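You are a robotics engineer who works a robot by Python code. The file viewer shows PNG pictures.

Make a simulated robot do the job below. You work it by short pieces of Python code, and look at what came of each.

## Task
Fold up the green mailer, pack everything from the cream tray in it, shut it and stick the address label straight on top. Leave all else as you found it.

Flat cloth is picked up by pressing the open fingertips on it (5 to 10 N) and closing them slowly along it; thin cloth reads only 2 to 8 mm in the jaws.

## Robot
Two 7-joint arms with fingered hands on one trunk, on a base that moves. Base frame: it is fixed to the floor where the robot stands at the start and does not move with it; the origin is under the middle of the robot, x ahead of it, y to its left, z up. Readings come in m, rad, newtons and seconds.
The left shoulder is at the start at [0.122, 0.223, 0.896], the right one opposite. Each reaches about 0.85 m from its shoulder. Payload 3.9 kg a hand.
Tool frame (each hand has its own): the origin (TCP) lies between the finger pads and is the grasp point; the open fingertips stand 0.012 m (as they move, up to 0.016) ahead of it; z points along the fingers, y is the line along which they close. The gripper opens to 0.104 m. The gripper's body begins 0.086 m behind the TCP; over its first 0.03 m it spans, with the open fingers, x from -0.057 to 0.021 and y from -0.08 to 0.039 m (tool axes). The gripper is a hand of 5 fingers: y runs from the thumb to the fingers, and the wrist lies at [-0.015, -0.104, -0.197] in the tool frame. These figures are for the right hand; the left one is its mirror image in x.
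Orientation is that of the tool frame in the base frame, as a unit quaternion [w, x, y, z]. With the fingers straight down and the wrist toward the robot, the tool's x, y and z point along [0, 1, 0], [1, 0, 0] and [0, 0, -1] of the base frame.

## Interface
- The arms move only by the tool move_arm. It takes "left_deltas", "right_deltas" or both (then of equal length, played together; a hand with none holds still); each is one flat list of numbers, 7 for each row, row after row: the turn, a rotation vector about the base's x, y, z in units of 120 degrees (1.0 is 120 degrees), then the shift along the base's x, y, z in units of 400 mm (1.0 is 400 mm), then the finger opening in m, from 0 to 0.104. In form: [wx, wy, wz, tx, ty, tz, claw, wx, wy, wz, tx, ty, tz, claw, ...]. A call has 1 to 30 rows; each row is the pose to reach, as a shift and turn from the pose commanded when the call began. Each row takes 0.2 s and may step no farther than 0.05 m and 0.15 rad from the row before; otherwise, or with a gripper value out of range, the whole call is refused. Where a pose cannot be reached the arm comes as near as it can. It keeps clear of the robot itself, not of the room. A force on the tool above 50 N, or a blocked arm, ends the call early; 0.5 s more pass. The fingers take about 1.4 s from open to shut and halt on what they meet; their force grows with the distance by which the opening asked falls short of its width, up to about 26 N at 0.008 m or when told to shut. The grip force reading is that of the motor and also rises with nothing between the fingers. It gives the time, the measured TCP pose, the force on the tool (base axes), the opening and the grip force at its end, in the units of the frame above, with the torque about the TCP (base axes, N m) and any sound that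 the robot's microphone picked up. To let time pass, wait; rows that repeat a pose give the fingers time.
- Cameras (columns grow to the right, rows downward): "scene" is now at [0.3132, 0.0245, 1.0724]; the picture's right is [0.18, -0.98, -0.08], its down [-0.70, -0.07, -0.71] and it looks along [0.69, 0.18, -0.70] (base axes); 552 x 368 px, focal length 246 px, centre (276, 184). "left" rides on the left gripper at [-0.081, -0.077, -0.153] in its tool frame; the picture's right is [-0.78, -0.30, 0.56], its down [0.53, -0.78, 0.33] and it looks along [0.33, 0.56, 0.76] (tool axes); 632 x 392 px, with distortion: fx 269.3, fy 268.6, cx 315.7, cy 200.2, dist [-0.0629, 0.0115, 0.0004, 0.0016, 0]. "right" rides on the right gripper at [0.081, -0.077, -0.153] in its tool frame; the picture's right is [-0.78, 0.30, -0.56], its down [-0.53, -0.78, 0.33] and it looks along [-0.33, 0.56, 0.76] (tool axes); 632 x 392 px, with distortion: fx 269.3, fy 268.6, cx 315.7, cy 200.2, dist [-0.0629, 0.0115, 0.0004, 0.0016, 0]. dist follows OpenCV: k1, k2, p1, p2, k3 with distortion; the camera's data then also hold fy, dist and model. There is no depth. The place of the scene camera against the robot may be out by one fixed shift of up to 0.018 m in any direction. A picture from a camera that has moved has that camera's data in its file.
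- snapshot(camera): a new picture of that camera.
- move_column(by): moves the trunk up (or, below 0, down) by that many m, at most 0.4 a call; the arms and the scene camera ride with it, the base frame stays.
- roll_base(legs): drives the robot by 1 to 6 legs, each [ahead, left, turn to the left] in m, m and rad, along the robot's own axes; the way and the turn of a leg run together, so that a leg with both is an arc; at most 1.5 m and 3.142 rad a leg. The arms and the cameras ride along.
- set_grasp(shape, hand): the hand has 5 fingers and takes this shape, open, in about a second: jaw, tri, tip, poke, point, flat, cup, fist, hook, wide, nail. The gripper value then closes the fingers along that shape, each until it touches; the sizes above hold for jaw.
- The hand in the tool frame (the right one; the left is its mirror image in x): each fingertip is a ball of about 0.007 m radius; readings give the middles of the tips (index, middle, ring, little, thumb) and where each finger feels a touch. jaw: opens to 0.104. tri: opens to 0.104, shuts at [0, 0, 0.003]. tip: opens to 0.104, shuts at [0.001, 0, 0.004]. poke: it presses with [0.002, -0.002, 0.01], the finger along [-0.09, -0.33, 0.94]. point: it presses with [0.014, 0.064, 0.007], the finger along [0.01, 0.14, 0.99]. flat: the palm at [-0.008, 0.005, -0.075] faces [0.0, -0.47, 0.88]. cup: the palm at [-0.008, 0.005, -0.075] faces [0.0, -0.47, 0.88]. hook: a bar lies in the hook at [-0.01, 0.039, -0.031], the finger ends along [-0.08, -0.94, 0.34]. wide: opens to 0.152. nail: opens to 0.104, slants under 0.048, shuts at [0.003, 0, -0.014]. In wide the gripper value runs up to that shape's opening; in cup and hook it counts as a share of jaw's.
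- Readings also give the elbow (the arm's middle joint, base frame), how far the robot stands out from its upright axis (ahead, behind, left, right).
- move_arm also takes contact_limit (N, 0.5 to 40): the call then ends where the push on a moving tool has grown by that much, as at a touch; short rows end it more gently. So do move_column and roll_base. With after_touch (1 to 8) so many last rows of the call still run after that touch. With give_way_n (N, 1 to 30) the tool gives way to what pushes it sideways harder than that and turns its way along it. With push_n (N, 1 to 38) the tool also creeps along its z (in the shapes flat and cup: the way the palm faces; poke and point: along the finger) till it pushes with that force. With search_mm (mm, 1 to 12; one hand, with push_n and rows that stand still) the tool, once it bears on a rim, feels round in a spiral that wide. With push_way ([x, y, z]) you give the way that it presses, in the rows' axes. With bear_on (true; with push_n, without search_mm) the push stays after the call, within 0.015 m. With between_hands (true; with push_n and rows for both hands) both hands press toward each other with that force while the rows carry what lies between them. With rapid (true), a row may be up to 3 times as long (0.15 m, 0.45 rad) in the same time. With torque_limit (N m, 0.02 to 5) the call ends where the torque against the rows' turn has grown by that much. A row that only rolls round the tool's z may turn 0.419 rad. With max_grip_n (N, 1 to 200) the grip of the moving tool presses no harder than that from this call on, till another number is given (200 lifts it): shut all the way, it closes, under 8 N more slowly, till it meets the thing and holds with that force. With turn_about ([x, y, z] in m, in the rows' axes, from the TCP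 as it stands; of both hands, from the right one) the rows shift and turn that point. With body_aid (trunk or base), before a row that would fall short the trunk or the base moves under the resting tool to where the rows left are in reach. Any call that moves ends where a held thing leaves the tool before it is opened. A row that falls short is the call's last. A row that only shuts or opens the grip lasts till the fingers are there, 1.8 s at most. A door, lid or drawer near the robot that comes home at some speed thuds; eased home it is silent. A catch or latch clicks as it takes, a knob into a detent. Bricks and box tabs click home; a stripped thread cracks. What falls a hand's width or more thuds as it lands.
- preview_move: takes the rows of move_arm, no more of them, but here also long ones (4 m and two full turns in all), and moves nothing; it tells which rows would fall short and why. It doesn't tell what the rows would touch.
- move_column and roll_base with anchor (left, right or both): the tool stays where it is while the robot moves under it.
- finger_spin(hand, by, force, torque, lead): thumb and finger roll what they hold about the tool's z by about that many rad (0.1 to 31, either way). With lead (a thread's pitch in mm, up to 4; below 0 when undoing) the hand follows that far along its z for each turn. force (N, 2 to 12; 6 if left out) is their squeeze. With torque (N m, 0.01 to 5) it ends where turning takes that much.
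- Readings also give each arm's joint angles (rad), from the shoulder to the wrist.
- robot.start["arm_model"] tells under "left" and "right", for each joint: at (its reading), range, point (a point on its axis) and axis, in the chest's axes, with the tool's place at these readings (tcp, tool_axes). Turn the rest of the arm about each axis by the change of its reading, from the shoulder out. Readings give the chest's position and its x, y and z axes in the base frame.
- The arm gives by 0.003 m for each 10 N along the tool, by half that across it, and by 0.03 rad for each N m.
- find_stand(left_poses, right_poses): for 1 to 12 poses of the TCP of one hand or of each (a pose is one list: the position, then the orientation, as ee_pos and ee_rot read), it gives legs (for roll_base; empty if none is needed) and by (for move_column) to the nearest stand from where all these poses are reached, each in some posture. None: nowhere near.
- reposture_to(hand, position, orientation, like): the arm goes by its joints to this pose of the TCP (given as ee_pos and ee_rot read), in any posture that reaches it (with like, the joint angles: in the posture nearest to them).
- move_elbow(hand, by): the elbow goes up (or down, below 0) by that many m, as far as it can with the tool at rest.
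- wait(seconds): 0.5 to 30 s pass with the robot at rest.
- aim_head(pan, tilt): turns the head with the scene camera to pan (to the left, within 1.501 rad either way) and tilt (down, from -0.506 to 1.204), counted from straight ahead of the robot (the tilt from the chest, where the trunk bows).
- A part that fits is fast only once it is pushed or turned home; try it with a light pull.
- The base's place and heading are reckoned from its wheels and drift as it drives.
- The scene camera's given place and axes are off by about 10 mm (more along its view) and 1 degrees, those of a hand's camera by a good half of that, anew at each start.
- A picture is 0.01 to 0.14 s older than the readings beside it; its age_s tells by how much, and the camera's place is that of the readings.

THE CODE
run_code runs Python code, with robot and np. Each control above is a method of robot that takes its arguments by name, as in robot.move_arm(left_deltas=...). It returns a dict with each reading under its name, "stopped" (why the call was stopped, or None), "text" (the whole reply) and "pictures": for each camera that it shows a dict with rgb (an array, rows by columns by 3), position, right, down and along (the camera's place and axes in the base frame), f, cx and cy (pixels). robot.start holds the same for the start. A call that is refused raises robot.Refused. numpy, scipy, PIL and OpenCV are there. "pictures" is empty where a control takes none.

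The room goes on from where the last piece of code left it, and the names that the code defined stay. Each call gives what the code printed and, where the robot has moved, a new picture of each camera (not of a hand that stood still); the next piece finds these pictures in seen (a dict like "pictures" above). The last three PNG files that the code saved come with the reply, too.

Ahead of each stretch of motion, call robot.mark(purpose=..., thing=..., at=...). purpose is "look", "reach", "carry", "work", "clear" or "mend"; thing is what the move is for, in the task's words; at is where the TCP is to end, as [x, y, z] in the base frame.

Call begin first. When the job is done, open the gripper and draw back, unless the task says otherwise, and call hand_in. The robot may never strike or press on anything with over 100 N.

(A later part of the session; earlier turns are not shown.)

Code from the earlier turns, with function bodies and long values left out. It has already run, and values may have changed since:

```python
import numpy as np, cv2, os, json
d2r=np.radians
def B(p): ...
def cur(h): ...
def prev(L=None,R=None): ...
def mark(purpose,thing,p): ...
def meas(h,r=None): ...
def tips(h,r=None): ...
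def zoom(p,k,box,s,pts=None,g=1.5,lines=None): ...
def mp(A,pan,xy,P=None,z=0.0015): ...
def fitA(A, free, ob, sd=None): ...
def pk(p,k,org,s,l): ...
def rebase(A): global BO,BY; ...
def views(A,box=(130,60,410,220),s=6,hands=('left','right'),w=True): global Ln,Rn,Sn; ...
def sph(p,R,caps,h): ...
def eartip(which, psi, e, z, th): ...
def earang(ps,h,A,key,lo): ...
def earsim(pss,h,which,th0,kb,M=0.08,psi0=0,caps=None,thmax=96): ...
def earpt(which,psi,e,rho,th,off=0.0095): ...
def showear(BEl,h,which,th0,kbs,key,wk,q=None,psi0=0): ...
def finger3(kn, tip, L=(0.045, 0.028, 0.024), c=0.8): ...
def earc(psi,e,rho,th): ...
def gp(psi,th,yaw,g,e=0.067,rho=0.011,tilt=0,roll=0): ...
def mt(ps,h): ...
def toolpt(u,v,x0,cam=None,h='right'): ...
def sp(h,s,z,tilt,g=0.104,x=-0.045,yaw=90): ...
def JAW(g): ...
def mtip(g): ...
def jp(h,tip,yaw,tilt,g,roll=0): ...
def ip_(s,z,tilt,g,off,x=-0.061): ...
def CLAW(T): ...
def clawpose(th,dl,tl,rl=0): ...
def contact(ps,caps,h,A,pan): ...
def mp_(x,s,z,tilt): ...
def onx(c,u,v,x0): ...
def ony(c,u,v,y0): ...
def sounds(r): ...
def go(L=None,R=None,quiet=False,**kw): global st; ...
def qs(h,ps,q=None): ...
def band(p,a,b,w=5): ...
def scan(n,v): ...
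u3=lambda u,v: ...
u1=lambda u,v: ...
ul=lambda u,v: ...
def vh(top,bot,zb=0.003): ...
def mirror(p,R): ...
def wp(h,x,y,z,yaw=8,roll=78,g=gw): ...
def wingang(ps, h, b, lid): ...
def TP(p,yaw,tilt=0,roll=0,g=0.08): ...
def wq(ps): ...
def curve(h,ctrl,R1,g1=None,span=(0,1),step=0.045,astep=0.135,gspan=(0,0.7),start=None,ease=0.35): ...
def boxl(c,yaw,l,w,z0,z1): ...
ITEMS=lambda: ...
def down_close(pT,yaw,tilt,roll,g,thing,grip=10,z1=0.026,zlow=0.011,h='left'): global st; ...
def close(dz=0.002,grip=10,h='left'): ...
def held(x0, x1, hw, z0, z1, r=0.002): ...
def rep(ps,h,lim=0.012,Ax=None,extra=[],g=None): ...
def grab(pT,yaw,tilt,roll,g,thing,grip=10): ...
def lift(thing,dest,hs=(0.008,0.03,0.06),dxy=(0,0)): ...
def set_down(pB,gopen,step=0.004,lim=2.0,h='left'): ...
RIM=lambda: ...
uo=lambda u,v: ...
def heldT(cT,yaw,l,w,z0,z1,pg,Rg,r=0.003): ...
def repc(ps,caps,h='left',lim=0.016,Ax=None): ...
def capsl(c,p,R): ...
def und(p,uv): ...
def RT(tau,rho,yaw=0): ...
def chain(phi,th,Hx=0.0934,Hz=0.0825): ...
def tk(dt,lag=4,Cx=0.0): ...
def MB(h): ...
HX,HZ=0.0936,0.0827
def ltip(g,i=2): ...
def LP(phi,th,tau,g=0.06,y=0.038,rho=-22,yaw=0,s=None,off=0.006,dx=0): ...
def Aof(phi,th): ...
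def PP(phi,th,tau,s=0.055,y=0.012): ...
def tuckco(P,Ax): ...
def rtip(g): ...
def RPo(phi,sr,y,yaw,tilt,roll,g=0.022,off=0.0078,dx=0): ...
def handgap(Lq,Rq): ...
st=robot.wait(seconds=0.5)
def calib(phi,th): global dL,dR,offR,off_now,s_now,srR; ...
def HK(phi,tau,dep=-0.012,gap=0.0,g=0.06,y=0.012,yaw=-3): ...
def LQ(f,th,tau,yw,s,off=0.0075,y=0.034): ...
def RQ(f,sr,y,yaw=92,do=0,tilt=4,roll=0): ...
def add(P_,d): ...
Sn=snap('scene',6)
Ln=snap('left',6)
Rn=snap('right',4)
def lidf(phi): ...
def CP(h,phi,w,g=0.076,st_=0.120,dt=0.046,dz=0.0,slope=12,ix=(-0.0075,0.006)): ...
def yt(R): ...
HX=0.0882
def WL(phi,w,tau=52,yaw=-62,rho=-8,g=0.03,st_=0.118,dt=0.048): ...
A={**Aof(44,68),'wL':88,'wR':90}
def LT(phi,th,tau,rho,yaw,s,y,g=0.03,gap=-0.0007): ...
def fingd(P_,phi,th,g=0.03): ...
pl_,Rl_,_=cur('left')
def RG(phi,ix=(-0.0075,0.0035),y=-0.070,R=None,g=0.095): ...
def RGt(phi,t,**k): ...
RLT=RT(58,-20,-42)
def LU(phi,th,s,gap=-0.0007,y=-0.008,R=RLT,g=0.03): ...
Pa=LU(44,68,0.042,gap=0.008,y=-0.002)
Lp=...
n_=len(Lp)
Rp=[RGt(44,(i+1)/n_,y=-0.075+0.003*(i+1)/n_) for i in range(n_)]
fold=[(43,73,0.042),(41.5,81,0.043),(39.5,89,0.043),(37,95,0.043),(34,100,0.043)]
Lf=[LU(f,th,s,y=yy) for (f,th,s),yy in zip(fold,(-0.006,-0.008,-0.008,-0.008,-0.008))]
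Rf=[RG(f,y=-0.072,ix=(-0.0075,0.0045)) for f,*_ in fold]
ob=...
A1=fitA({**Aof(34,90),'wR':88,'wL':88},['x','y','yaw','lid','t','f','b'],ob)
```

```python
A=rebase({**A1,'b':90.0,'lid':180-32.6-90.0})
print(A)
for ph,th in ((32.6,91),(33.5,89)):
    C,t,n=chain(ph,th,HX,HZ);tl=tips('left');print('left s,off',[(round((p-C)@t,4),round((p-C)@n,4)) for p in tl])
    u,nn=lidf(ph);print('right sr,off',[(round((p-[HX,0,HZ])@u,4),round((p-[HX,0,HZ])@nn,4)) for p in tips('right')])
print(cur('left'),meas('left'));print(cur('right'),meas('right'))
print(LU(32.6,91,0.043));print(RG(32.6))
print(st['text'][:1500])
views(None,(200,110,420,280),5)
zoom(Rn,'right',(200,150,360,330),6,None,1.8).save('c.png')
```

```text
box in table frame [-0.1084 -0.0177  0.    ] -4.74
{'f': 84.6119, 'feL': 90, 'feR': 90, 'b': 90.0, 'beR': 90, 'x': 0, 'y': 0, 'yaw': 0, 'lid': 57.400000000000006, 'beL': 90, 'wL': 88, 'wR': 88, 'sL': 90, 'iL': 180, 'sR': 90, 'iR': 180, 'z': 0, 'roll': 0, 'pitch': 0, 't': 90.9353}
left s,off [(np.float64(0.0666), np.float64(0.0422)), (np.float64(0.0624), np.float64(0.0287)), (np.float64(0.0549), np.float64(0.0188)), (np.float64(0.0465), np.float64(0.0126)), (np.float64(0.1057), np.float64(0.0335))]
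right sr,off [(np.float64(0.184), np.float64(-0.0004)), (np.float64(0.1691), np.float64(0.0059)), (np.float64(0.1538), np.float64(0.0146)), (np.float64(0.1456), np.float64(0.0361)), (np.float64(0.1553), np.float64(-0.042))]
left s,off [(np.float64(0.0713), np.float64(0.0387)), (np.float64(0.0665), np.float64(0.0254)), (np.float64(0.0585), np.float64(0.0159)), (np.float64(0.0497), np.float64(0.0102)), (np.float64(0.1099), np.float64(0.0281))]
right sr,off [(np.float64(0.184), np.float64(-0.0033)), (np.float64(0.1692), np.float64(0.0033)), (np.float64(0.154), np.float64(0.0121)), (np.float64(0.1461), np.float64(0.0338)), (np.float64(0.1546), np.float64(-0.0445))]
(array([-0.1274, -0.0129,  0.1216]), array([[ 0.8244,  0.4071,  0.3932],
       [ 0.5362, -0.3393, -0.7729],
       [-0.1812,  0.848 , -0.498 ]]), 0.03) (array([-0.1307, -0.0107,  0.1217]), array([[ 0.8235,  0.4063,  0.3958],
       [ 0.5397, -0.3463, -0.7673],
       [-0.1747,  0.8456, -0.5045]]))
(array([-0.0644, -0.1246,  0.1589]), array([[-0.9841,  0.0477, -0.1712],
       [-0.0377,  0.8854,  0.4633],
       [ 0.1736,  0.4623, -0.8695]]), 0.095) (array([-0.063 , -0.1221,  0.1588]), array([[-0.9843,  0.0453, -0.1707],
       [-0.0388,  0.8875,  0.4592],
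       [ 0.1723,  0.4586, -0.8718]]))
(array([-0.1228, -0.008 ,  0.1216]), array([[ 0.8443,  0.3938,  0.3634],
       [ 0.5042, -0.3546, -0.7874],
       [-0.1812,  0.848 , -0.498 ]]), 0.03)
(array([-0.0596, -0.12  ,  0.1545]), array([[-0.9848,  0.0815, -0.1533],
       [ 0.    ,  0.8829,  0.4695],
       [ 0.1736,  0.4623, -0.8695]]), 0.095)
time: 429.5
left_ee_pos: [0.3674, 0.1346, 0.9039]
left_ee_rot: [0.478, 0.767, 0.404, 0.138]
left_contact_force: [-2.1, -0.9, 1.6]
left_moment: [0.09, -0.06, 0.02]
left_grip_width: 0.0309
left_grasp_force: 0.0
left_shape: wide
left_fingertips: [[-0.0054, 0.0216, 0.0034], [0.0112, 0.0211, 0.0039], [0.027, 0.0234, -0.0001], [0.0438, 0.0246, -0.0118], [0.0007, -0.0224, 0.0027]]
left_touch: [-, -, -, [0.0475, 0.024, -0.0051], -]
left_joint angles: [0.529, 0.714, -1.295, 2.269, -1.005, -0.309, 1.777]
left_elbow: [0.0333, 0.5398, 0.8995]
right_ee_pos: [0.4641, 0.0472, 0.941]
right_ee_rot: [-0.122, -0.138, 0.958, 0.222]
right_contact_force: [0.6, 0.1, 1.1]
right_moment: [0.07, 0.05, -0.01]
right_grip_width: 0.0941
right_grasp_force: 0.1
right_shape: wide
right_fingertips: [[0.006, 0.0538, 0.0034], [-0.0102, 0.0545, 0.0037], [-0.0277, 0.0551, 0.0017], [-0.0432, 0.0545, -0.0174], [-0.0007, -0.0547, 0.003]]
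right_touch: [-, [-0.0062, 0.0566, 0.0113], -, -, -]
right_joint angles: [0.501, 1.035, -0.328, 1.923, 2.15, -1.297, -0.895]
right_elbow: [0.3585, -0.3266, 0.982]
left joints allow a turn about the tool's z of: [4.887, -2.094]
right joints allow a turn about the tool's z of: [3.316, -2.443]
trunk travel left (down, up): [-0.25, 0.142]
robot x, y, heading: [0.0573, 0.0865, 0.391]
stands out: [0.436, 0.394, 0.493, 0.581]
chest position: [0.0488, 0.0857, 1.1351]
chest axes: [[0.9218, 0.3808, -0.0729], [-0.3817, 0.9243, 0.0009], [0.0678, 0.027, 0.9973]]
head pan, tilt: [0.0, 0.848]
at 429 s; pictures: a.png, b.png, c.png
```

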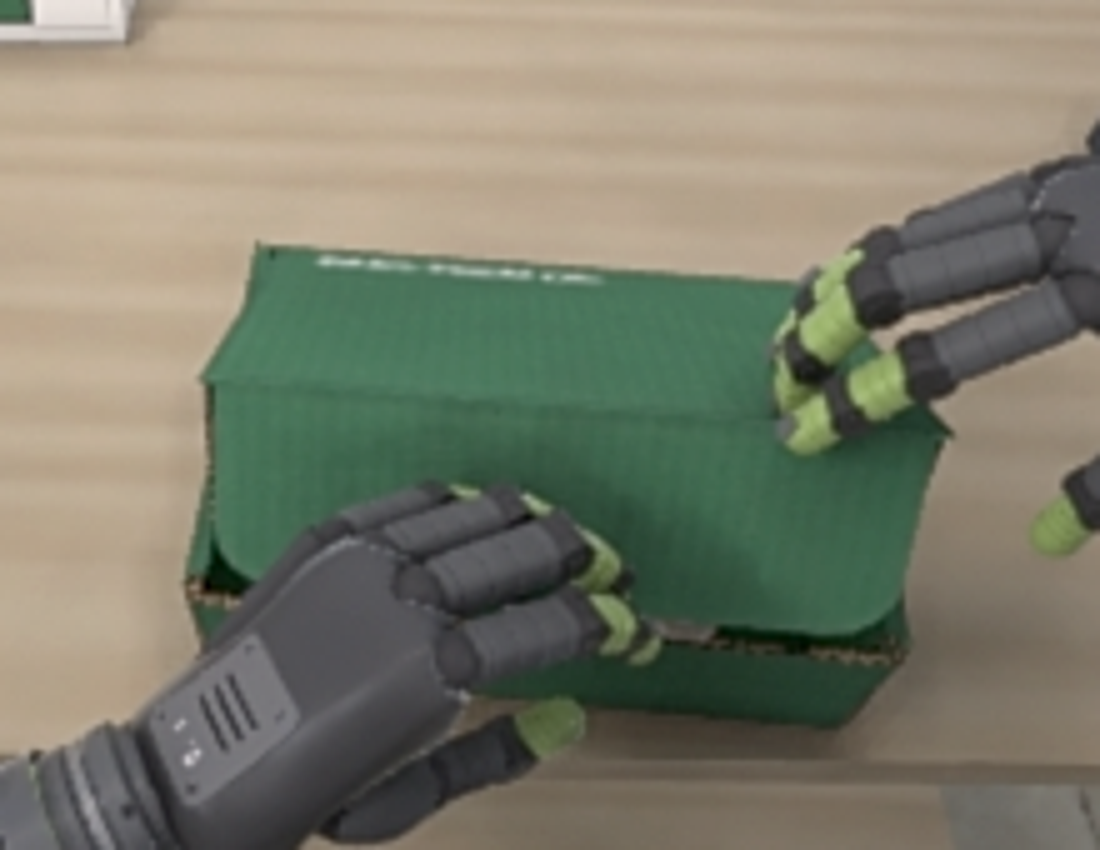

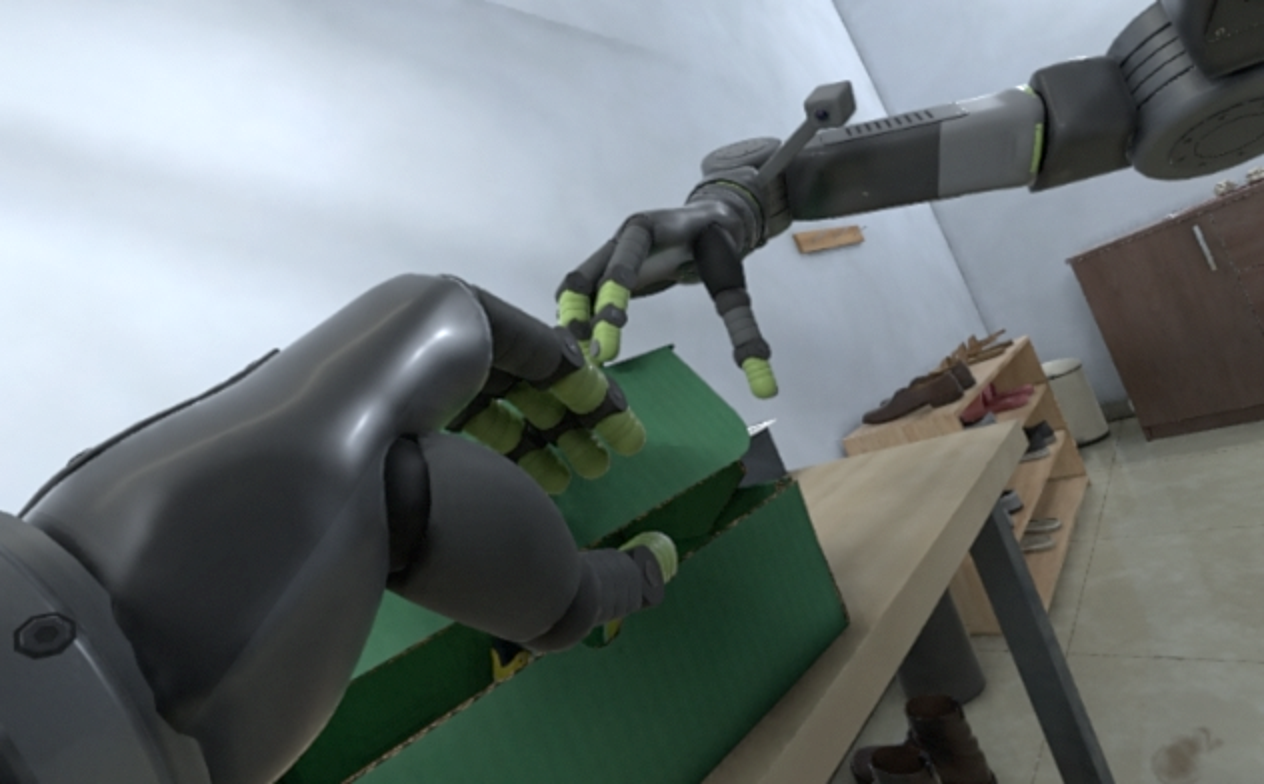

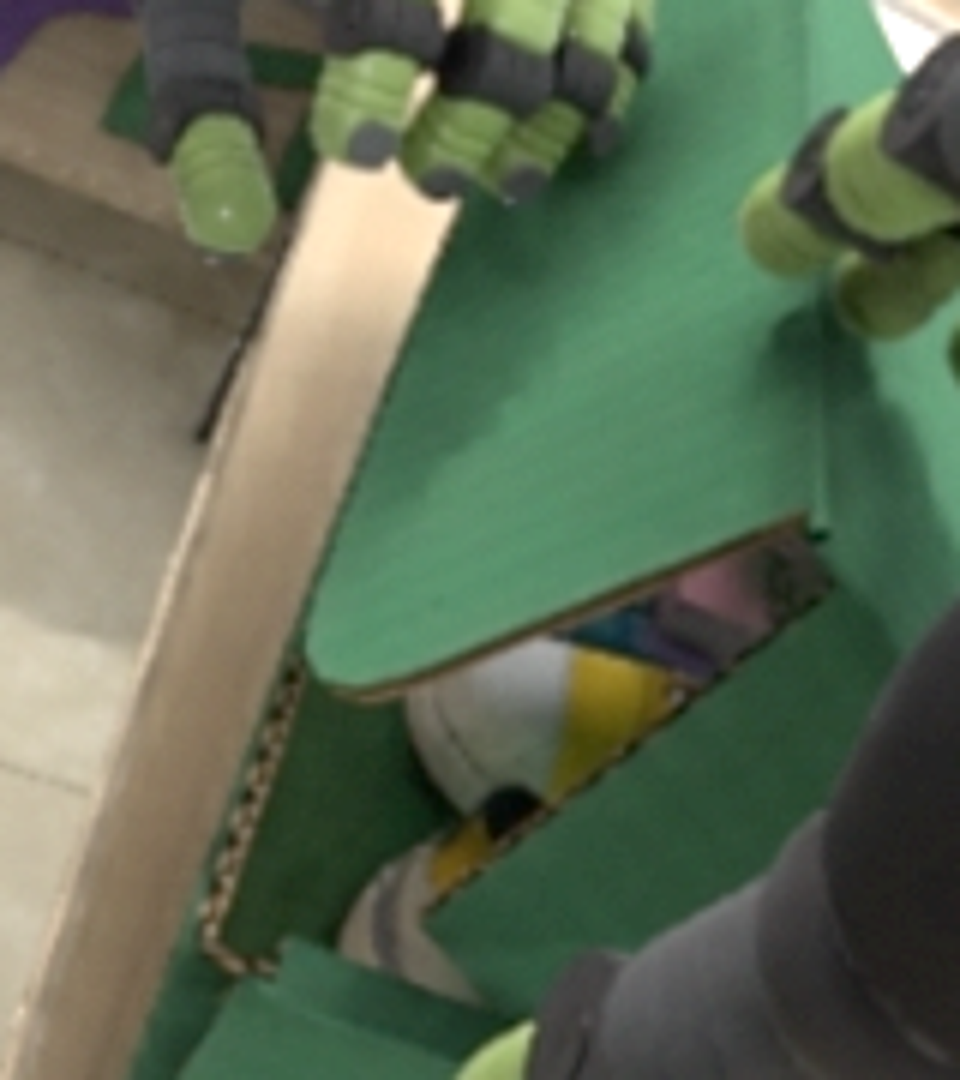

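```python
pL0,RL0,gL=cur('left');pR0,RR0,gR=cur('right')
def pair(phi,th,s,ph0=32.6,th0=91,s0=0.0465):
    dl=LU(phi,th,s,R=RL0)[0]-LU(ph0,th0,s0,R=RL0)[0]
    dr=RG(phi)[0]-RG(ph0)[0]
    return (pL0+dl,RL0,gL),(pR0+dr,RR0,gR)
seq=[pair(*a) for a in ((31.4,94.5,0.045),(30.1,98,0.0435),(28.8,101,0.042),(27.8,103,0.041))]
Ls=[a for a,b in seq];Rs=[b for a,b in seq]
print([p[0].round(4) for p in Ls]);print([p[0].round(4) for p in Rs])
rep(Ls,'left',0.01,Aof(27.8,103));print(handgap(Ls[-1],Rs[-1]) if True else '')
mark('work','tuck flap of the green mailer',Ls[-1][0])
go(L=Ls,R=Rs,contact_limit=10,quiet=True)
print(st['stopped'],tips('left'),tips('right'),MB('left'),MB('right'),st['left_touch'],st['right_touch'])
views(Aof(27.8,102),(200,110,420,280),5)
```

```text
[array([-0.1255, -0.0129,  0.1175]), array([-0.1237, -0.0129,  0.1135]), array([-0.1223, -0.0129,  0.11  ]), array([-0.1214, -0.0129,  0.1074])]
[array([-0.0663, -0.1246,  0.1559]), array([-0.0682, -0.1246,  0.1526]), array([-0.0701, -0.1246,  0.1493]), array([-0.0715, -0.1246,  0.1467])]
4 rows; near {'t': (2.1, 11.9, 3)}
(0.063, np.float64(2.9), np.float64(2.9))
None [[-0.1175 -0.0249  0.1251]
 [-0.1039 -0.0162  0.1215]
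 [-0.0915 -0.0053  0.1227]
 [-0.0833  0.0125  0.1256]
 [-0.1307 -0.006   0.0871]] [[-0.0761 -0.0731  0.1701]
 [-0.0594 -0.0717  0.1672]
 [-0.0426 -0.0714  0.1663]
 [-0.0241 -0.0802  0.18  ]
 [-0.0746 -0.1693  0.1196]] (array([ 0.014, -0.056,  0.12 ]), array([-1.73,  0.51, -0.2 ])) (array([ 0.076,  0.009, -0.05 ]), array([0.78, 1.23, 1.8 ])) [None, None, None, [0.0474, 0.0242, -0.0054], None] [None, [-0.0094, 0.055, 0.0103], None, None, None]
at 431 s; pictures: scene, right, left, a.png, b.png, c.png
```

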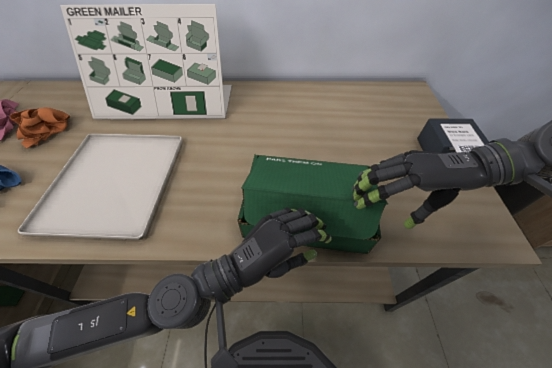

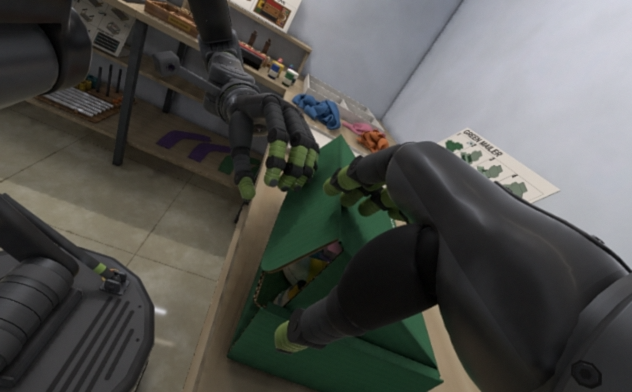

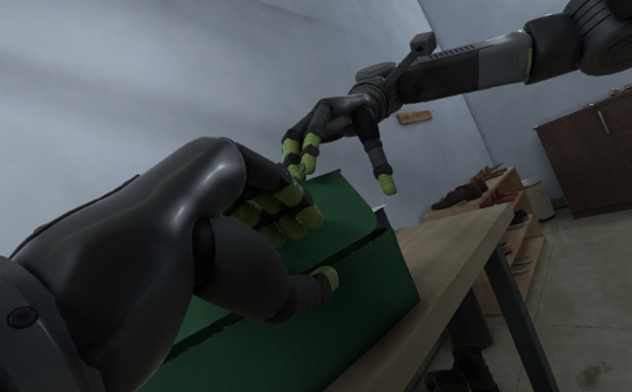

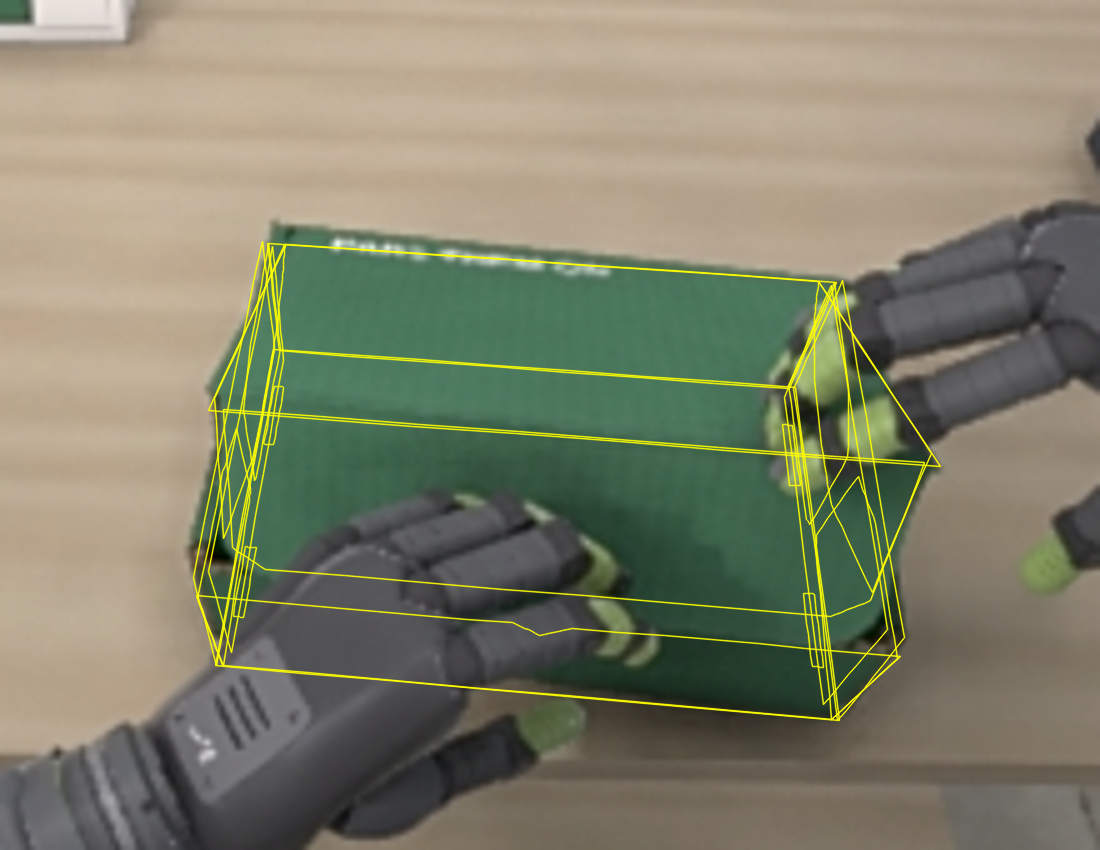

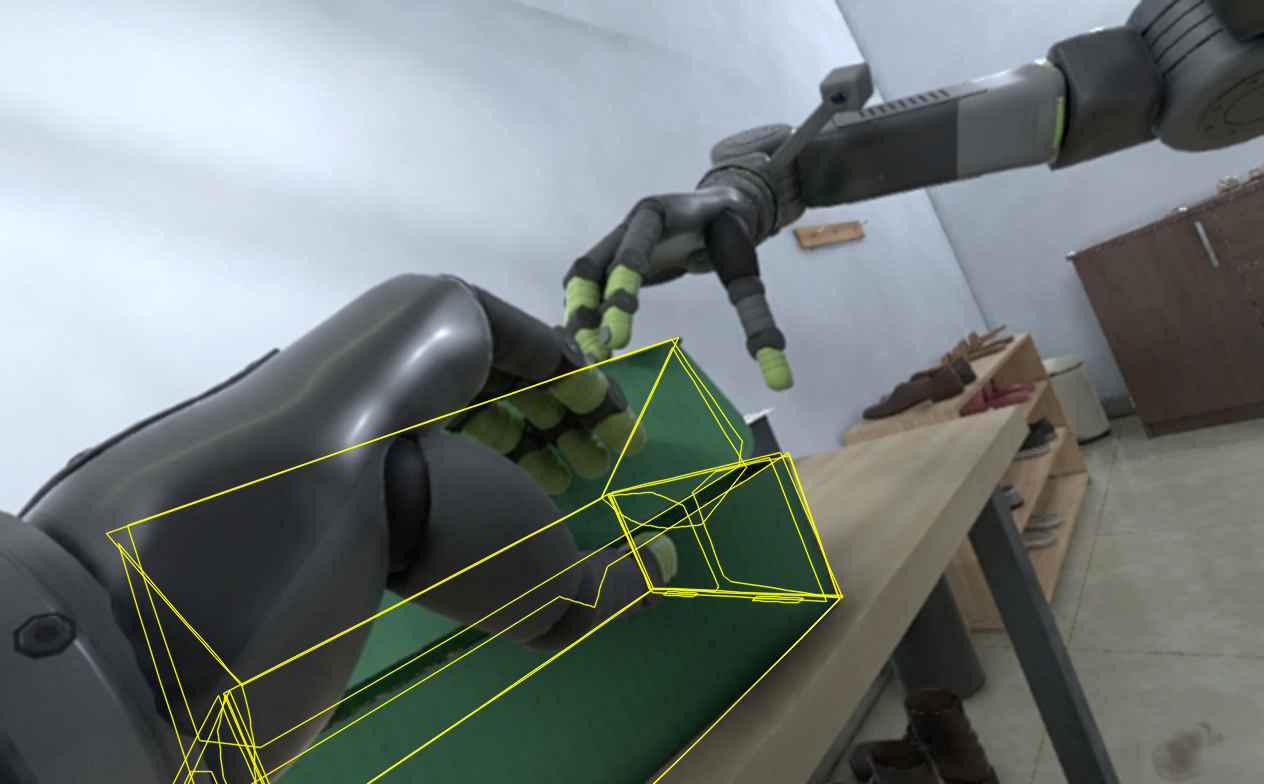

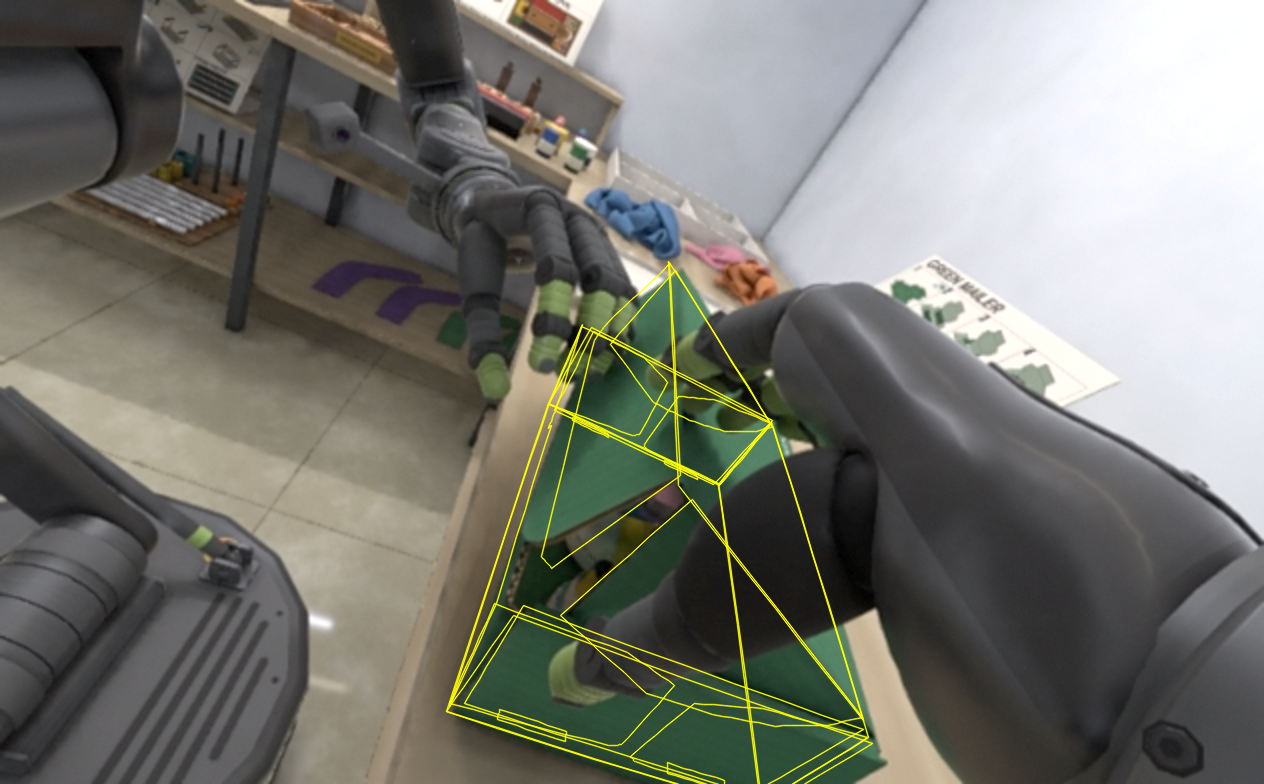

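```python
zoom(Sn,'scene',(225,140,395,270),7,None,1.5).save('a.png')
zoom(Rn,'right',(180,110,460,392),4,None,1.7).save('b.png')
zoom(Ln,'left',(120,150,440,392),4,None,1.9).save('c.png')
```

```text
at 431 s; pictures: a.png, b.png, c.png
```

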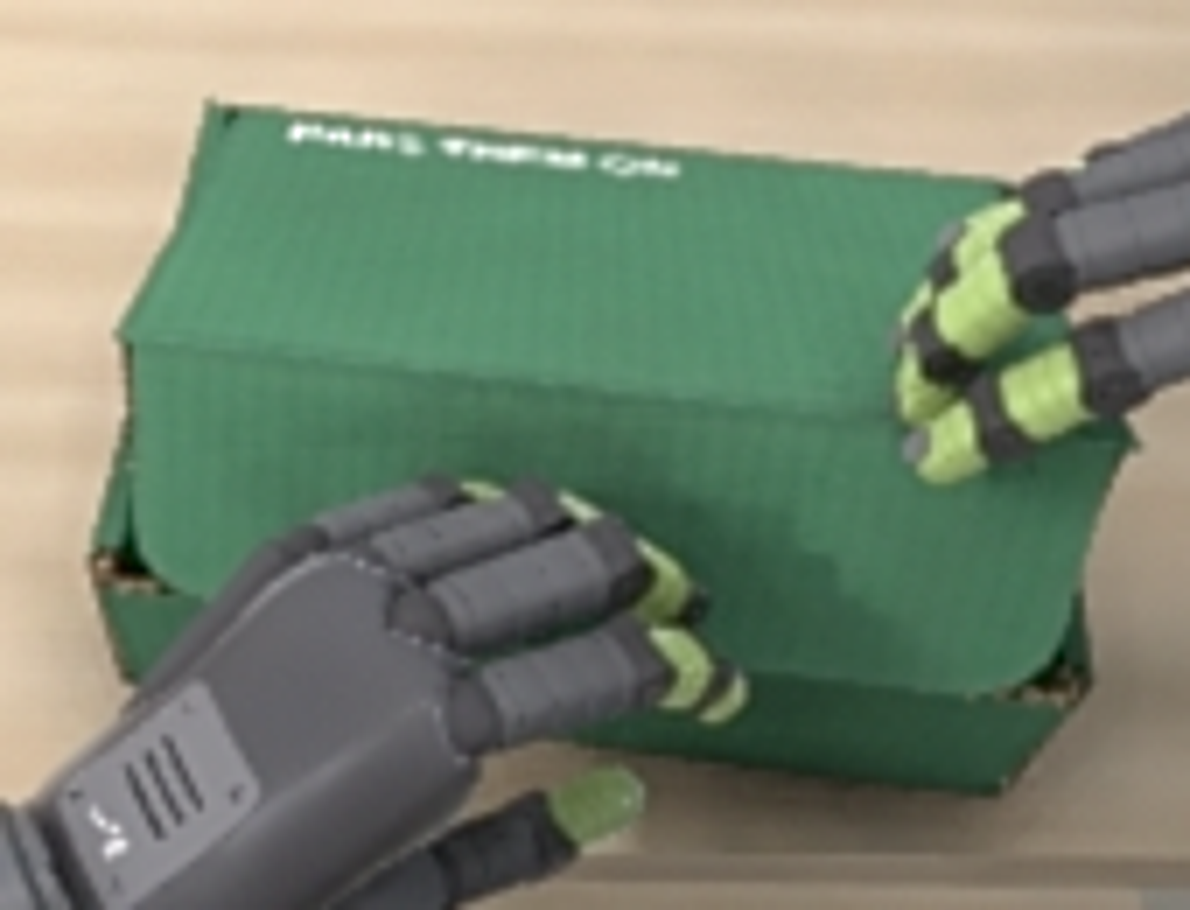

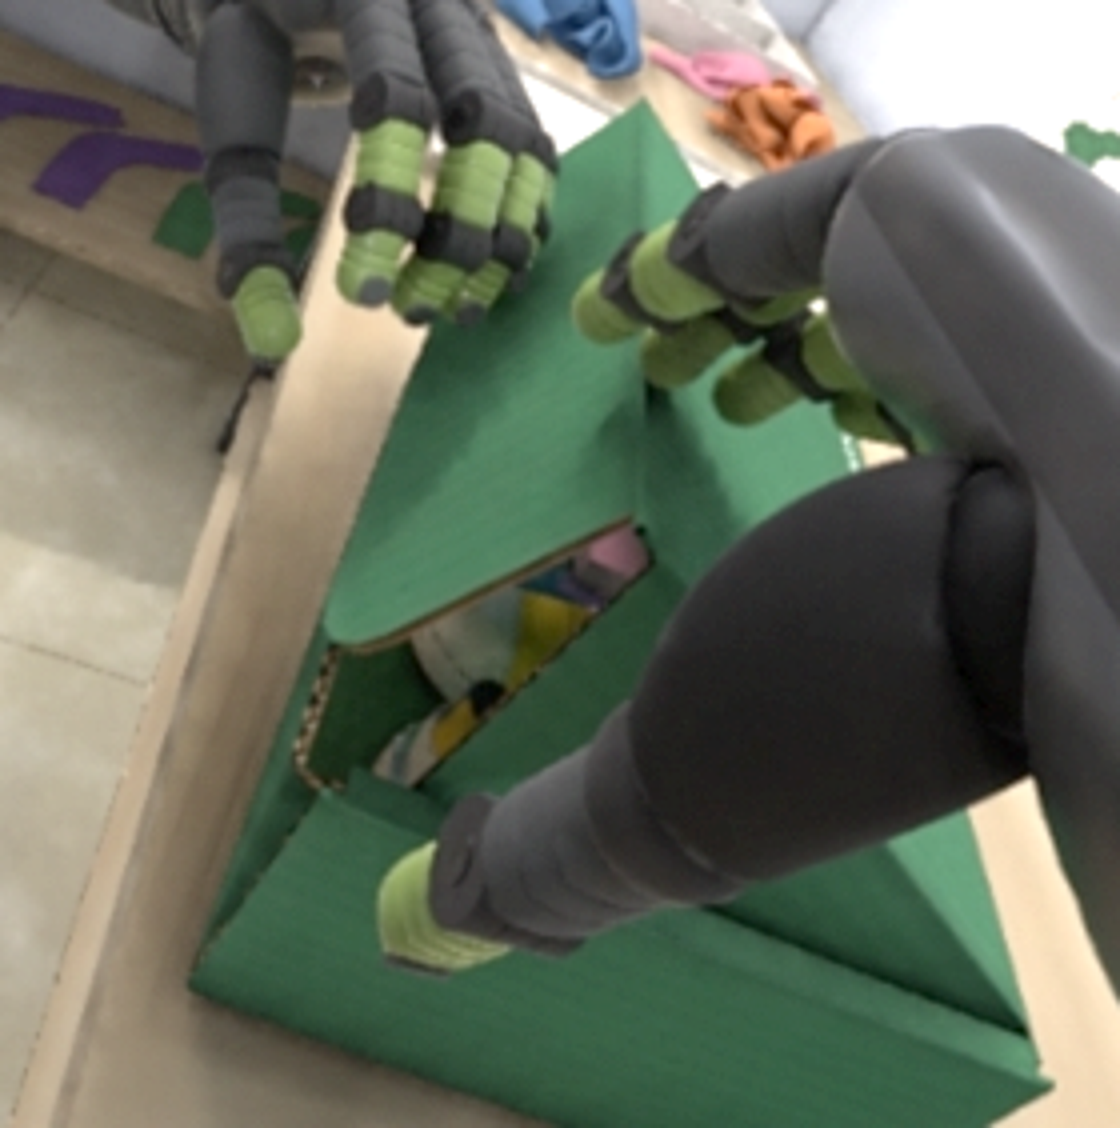

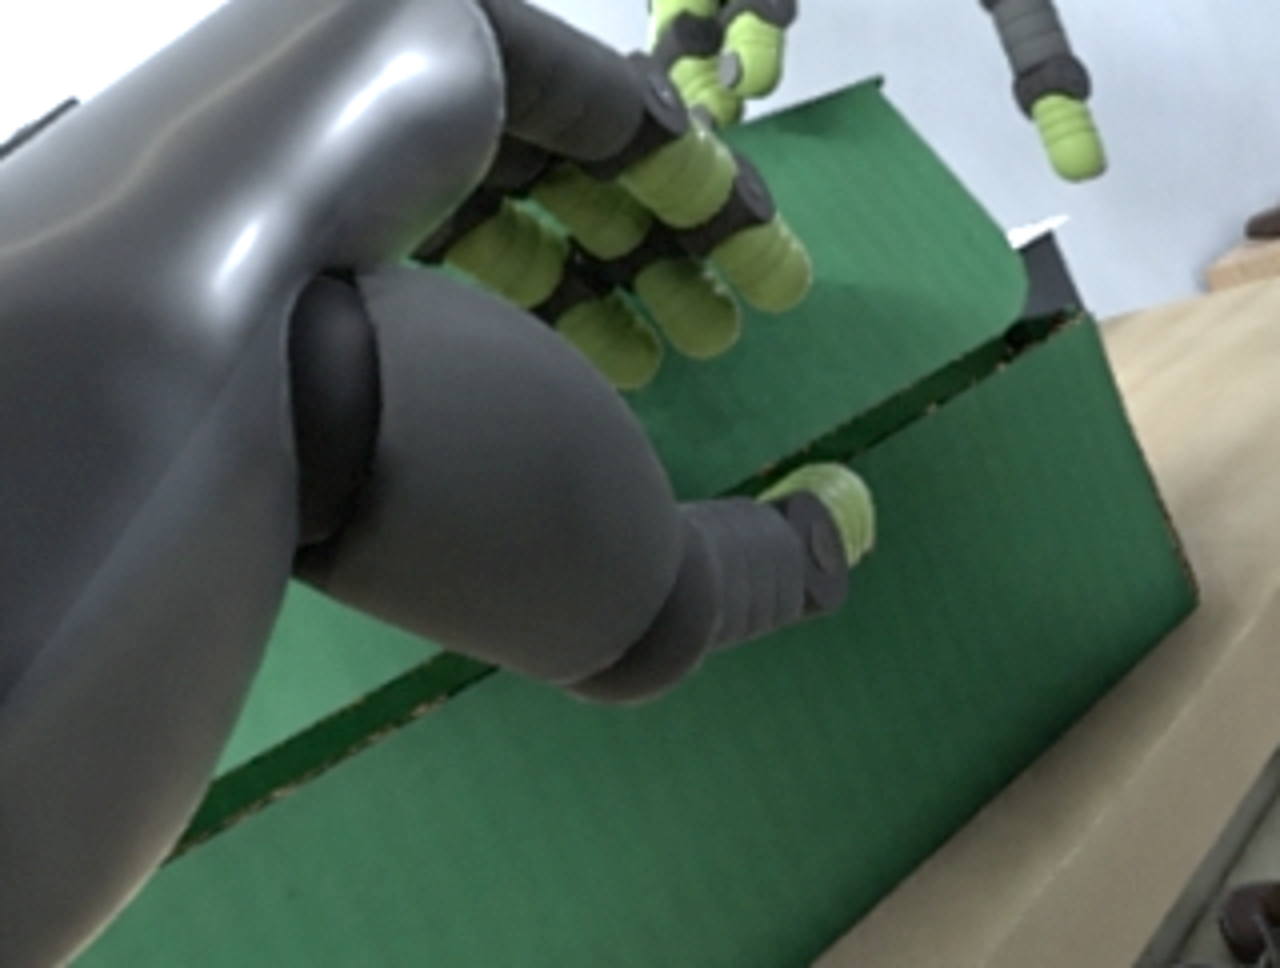

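```python
TE=('t',(.415,.105),(.415,-.105));FE=('f',(-.1695,.13),(-.1695,-.13))
ob=pk(Sn,'scene',(225,140),7,[(114,334,'lid',(.338,.122)),(1140,447,'lid',(.338,-.122)),(212,103,'b',(.169,.13)),(1000,793,'base',(-.087,-.133)),(780,672)+TE,(980,697)+TE,(130,583)+FE,(1050,697)+FE])
ob+=pk(Rn,'right',(180,110),4,[(640,528,'lid',(.338,-.122)),(643,100,'lid',(.338,.122)),(190,987,'base',(-.087,-.133)),(1053,1084,'sR',(.087,-.2155)),(420,357)+TE,(335,590)+TE,(330,660)+FE,(302,745)+FE])
ob+=pk(Ln,'left',(120,150),4,[(882,79,'lid',(.338,-.122)),(1197,600,'base',(-.087,-.133)),(220,778)+TE,(720,495)+TE,(980,342)+TE,(180,852)+FE,(490,672)+FE,(1075,320)+FE])
A1=fitA({**Aof(28,90)},['x','y','yaw','lid','t','f'],ob)
print('phi',180-A1['lid']-A1['b'])
A=rebase(A1)
ph,th=180-A['lid']-A['b'],A['t']
C,t,n=chain(ph,th,HX,HZ);tl=tips('left');print('left s,off',[(round((p-C)@t,4),round((p-C)@n,4)) for p in tl]);print('tip',C+0.077*t,'front top',mp(A,'f',(-.1695,.1)),mp(A,'t',(.415,0)))
u,nn=lidf(ph);print('right sr,off',[(round((p-[HX,0,HZ])@u,4),round((p-[HX,0,HZ])@nn,4)) for p in tips('right')])
print(tips('left'),tips('right'))
```

```text
{'x': 0.0076, 'y': -0.0025, 'yaw': -2.3078, 'lid': 63.0038, 't': 90.0075, 'f': 85.2601} res [ 1.8 -0.3 -0.5 -0.7  1.6  0.1 -0.6 -0.2  1.2  1.3  0.3  0.6 -0.3  3.5 -0.3  1.  -1.3 -1.3 -3.3 -1.9 -0.3 -0.1 -0.5 -0.7 -1.3  1.2 -0.3 -1.6  0.5
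  0.7  0.2  0.7  1.   0.9]
phi 26.9962
box in table frame [-0.101  -0.0208  0.    ] -7.04
left s,off [(np.float64(0.0586), np.float64(0.0394)), (np.float64(0.0558), np.float64(0.026)), (np.float64(0.0493), np.float64(0.0159)), (np.float64(0.0433), np.float64(0.0105)), (np.float64(0.0987), np.float64(0.0346))]
tip [-0.0973  0.      0.0908] front top [-0.0933  0.1     0.0833] [-0.0981  0.      0.0909]
right sr,off [(np.float64(0.1903), np.float64(0.0012)), (np.float64(0.1741), np.float64(0.0062)), (np.float64(0.1587), np.float64(0.013)), (np.float64(0.1482), np.float64(0.0337)), (np.float64(0.1625), np.float64(-0.0414))]
[[-0.1241 -0.0275  0.1251]
 [-0.1108 -0.0181  0.1215]
 [-0.0989 -0.0068  0.1227]
 [-0.0914  0.0113  0.1256]
 [-0.1381 -0.0091  0.0871]] [[-0.0808 -0.0739  0.1701]
 [-0.0641 -0.0718  0.1672]
 [-0.0474 -0.0709  0.1663]
 [-0.0285 -0.0789  0.18  ]
 [-0.0754 -0.17    0.1196]]
at 431 s; pictures: none, as the robot has not moved
```

```python
pL0,RL0,gL=cur('left');pR0,RR0,gR=cur('right')
print(cur('left')[0]-meas('left')[0],cur('right')[0]-meas('right')[0])
def LP(phi,th,s,y,ref):
    # left pose relative to a reference state (phi,th,s)
    p=pL0+LU(phi,th,s,R=RL0)[0]-LU(*ref,R=RL0)[0];p[1]=pL0[1]+y;return p,RL0,gL
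ref=(27.0,90,0.0433)
eR=cur('right')[0]-meas('right')[0];eR[1]=0
Rs=[];Ls=[]
for f,roll,sr,ph in ((0.2,16,0.1865,27.3),(0.4,22,0.181,27.7),(0.6,26,0.172,28.0),(0.8,28,0.161,28.3),(1.0,28.3,0.150,28.3)):
    g=0.095+0.009*f
    off=0.0078-0.0165*np.sin(d2r(max(0,ph-roll)))-0.0015*(1-f)
    p,R_,g=RPo(ph,sr,-0.0739+f*0.028,92.5+2*(1-f),28,roll,g=g,off=off)
    Rs.append((p+eR*0,R_,g))
    Ls.append(LP(ph,90-2*f,0.0433+0.011*f,-0.052*f,ref))
print(cur('right'));print(Rs[0]);print([p[0].round(4) for p in Rs]);print([p[0].round(4) for p in Ls])
rep(Rs,'right',0.012,Aof(28.3,88));rep(Ls,'left',0.012,Aof(28.3,88));print([handgap(a,b) for a,b in zip(Ls,Rs)])
Lend=LP(28.3,103,0.049,-0.052,ref);print(Lend[0],handgap(Lend,Rs[-1]))
prev(L=Ls+[Lend],R=Rs+[Rs[-1]])
```

```text
[ 0.0019 -0.0008 -0.0002] [ 0.0007 -0.0024 -0.0007]
(array([-0.0741, -0.1251,  0.1467]), array([[-0.9818,  0.012 , -0.1897],
       [-0.0773,  0.8866,  0.456 ],
       [ 0.1736,  0.4623, -0.8695]]), 0.095)
(array([-0.0728, -0.119 ,  0.148 ]), array([[-0.9588,  0.0659, -0.2763],
       [-0.0687,  0.8899,  0.4509],
       [ 0.2756,  0.4513, -0.8487]]), 0.0968)
[array([-0.0728, -0.119 ,  0.148 ]), array([-0.0693, -0.1144,  0.148 ]), array([-0.0624, -0.1097,  0.1457]), array([-0.0532, -0.1049,  0.1418]), array([-0.044 , -0.1001,  0.1366])]
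[array([-0.1295, -0.026 ,  0.1065]), array([-0.1305, -0.0364,  0.106 ]), array([-0.1317, -0.0468,  0.1053]), array([-0.1328, -0.0572,  0.1045]), array([-0.1342, -0.0676,  0.1028])]
5 rows; near {'lid': (-4.0, 5.9, 0), 't': (-3.7, 5.9, 0)}
5 rows; near {'t': (-1.2, 11.9, 0)}
[(0.058, np.float64(5.9), np.float64(2.9)), (0.054, np.float64(7.9), np.float64(2.9)), (0.05, np.float64(7.9), np.float64(2.9)), (0.051, np.float64(10.9), np.float64(2.9)), (0.053, np.float64(10.9), np.float64(2.9))]
[-0.1205 -0.0676  0.1007] (0.042, np.float64(10.6), np.float64(2.9))
preview 6 every row is in reach
left fingertips at the last pose, as now bent (base frame): [[0.406, 0.076, 0.902], [0.417, 0.088, 0.899], [0.425, 0.103, 0.899], [0.428, 0.122, 0.902], [0.387, 0.091, 0.865]]
right fingertips at the last pose, as now bent (base frame): [[0.469, 0.125, 0.94], [0.484, 0.131, 0.932], [0.5, 0.134, 0.926], [0.522, 0.131, 0.933], [0.48, 0.027, 0.893]]
at 431 s; pictures: scene
```

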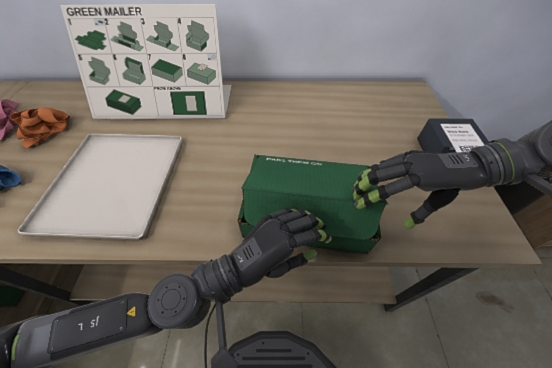

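```python
mark('work','tuck flap of the green mailer',Ls[-1][0])
go(L=Ls,R=Rs,quiet=True)
print(st['stopped'],tips('left'),tips('right'),MB('left'),MB('right'),st['left_touch'],st['right_touch'])
print(cur('left')[0]-meas('left')[0],cur('right')[0]-meas('right')[0])
views(Aof(28.3,88),(200,110,420,280),5)
```

```text
Traceback (most recent call last):
  File "code257", line 3, in <module>
    print(st['stopped'],tips('left'),tips('right'),MB('left'),MB('right'),st['left_touch'],st['right_touch'])
                                                                                           ~~^^^^^^^^^^^^^^^
KeyError: 'right_touch'
at 433 s; pictures: scene, right, left
```

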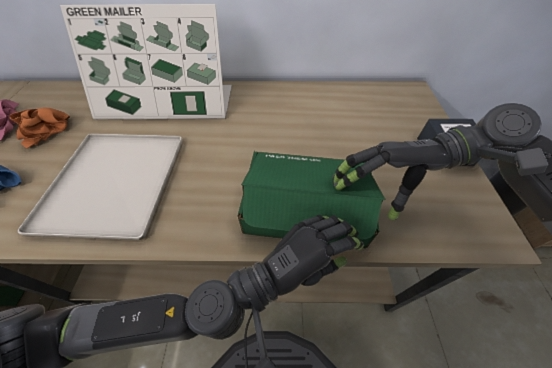

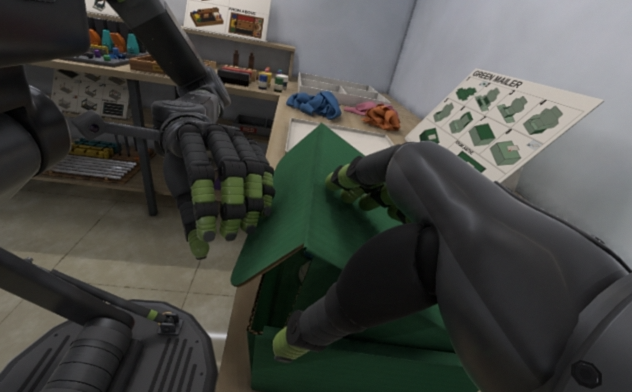

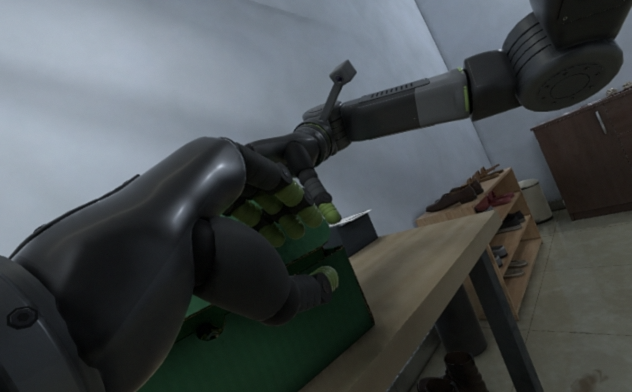

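```python
print(st['stopped'],tips('left'),tips('right'),MB('left'),MB('right'),st.get('left_touch'),st.get('right_touch'))
print(cur('left')[0]-meas('left')[0],cur('right')[0]-meas('right')[0])
views(Aof(28.3,88),(200,110,420,280),5)
```

```text
None [[-0.1254 -0.0801  0.121 ]
 [-0.1121 -0.0708  0.1174]
 [-0.1002 -0.0595  0.1185]
 [-0.0922 -0.0419  0.1223]
 [-0.1394 -0.0617  0.0831]] [[-0.0401 -0.0426  0.1612]
 [-0.025  -0.0417  0.1519]
 [-0.01   -0.0417  0.1483]
 [ 0.0104 -0.0541  0.1526]
 [-0.0557 -0.1478  0.111 ]] (array([ 0.046, -0.063,  0.05 ]), array([-0.85, -0.09,  1.6 ])) (array([ 0.017, -0.015,  0.01 ]), array([0.05, 0.19, 0.4 ])) [None, None, None, [0.0468, 0.0248, -0.0047], None] None
[-0.0026 -0.0002 -0.0007] [ 0.0001 -0.0035  0.0001]
at 433 s; pictures: a.png, b.png, c.png
```

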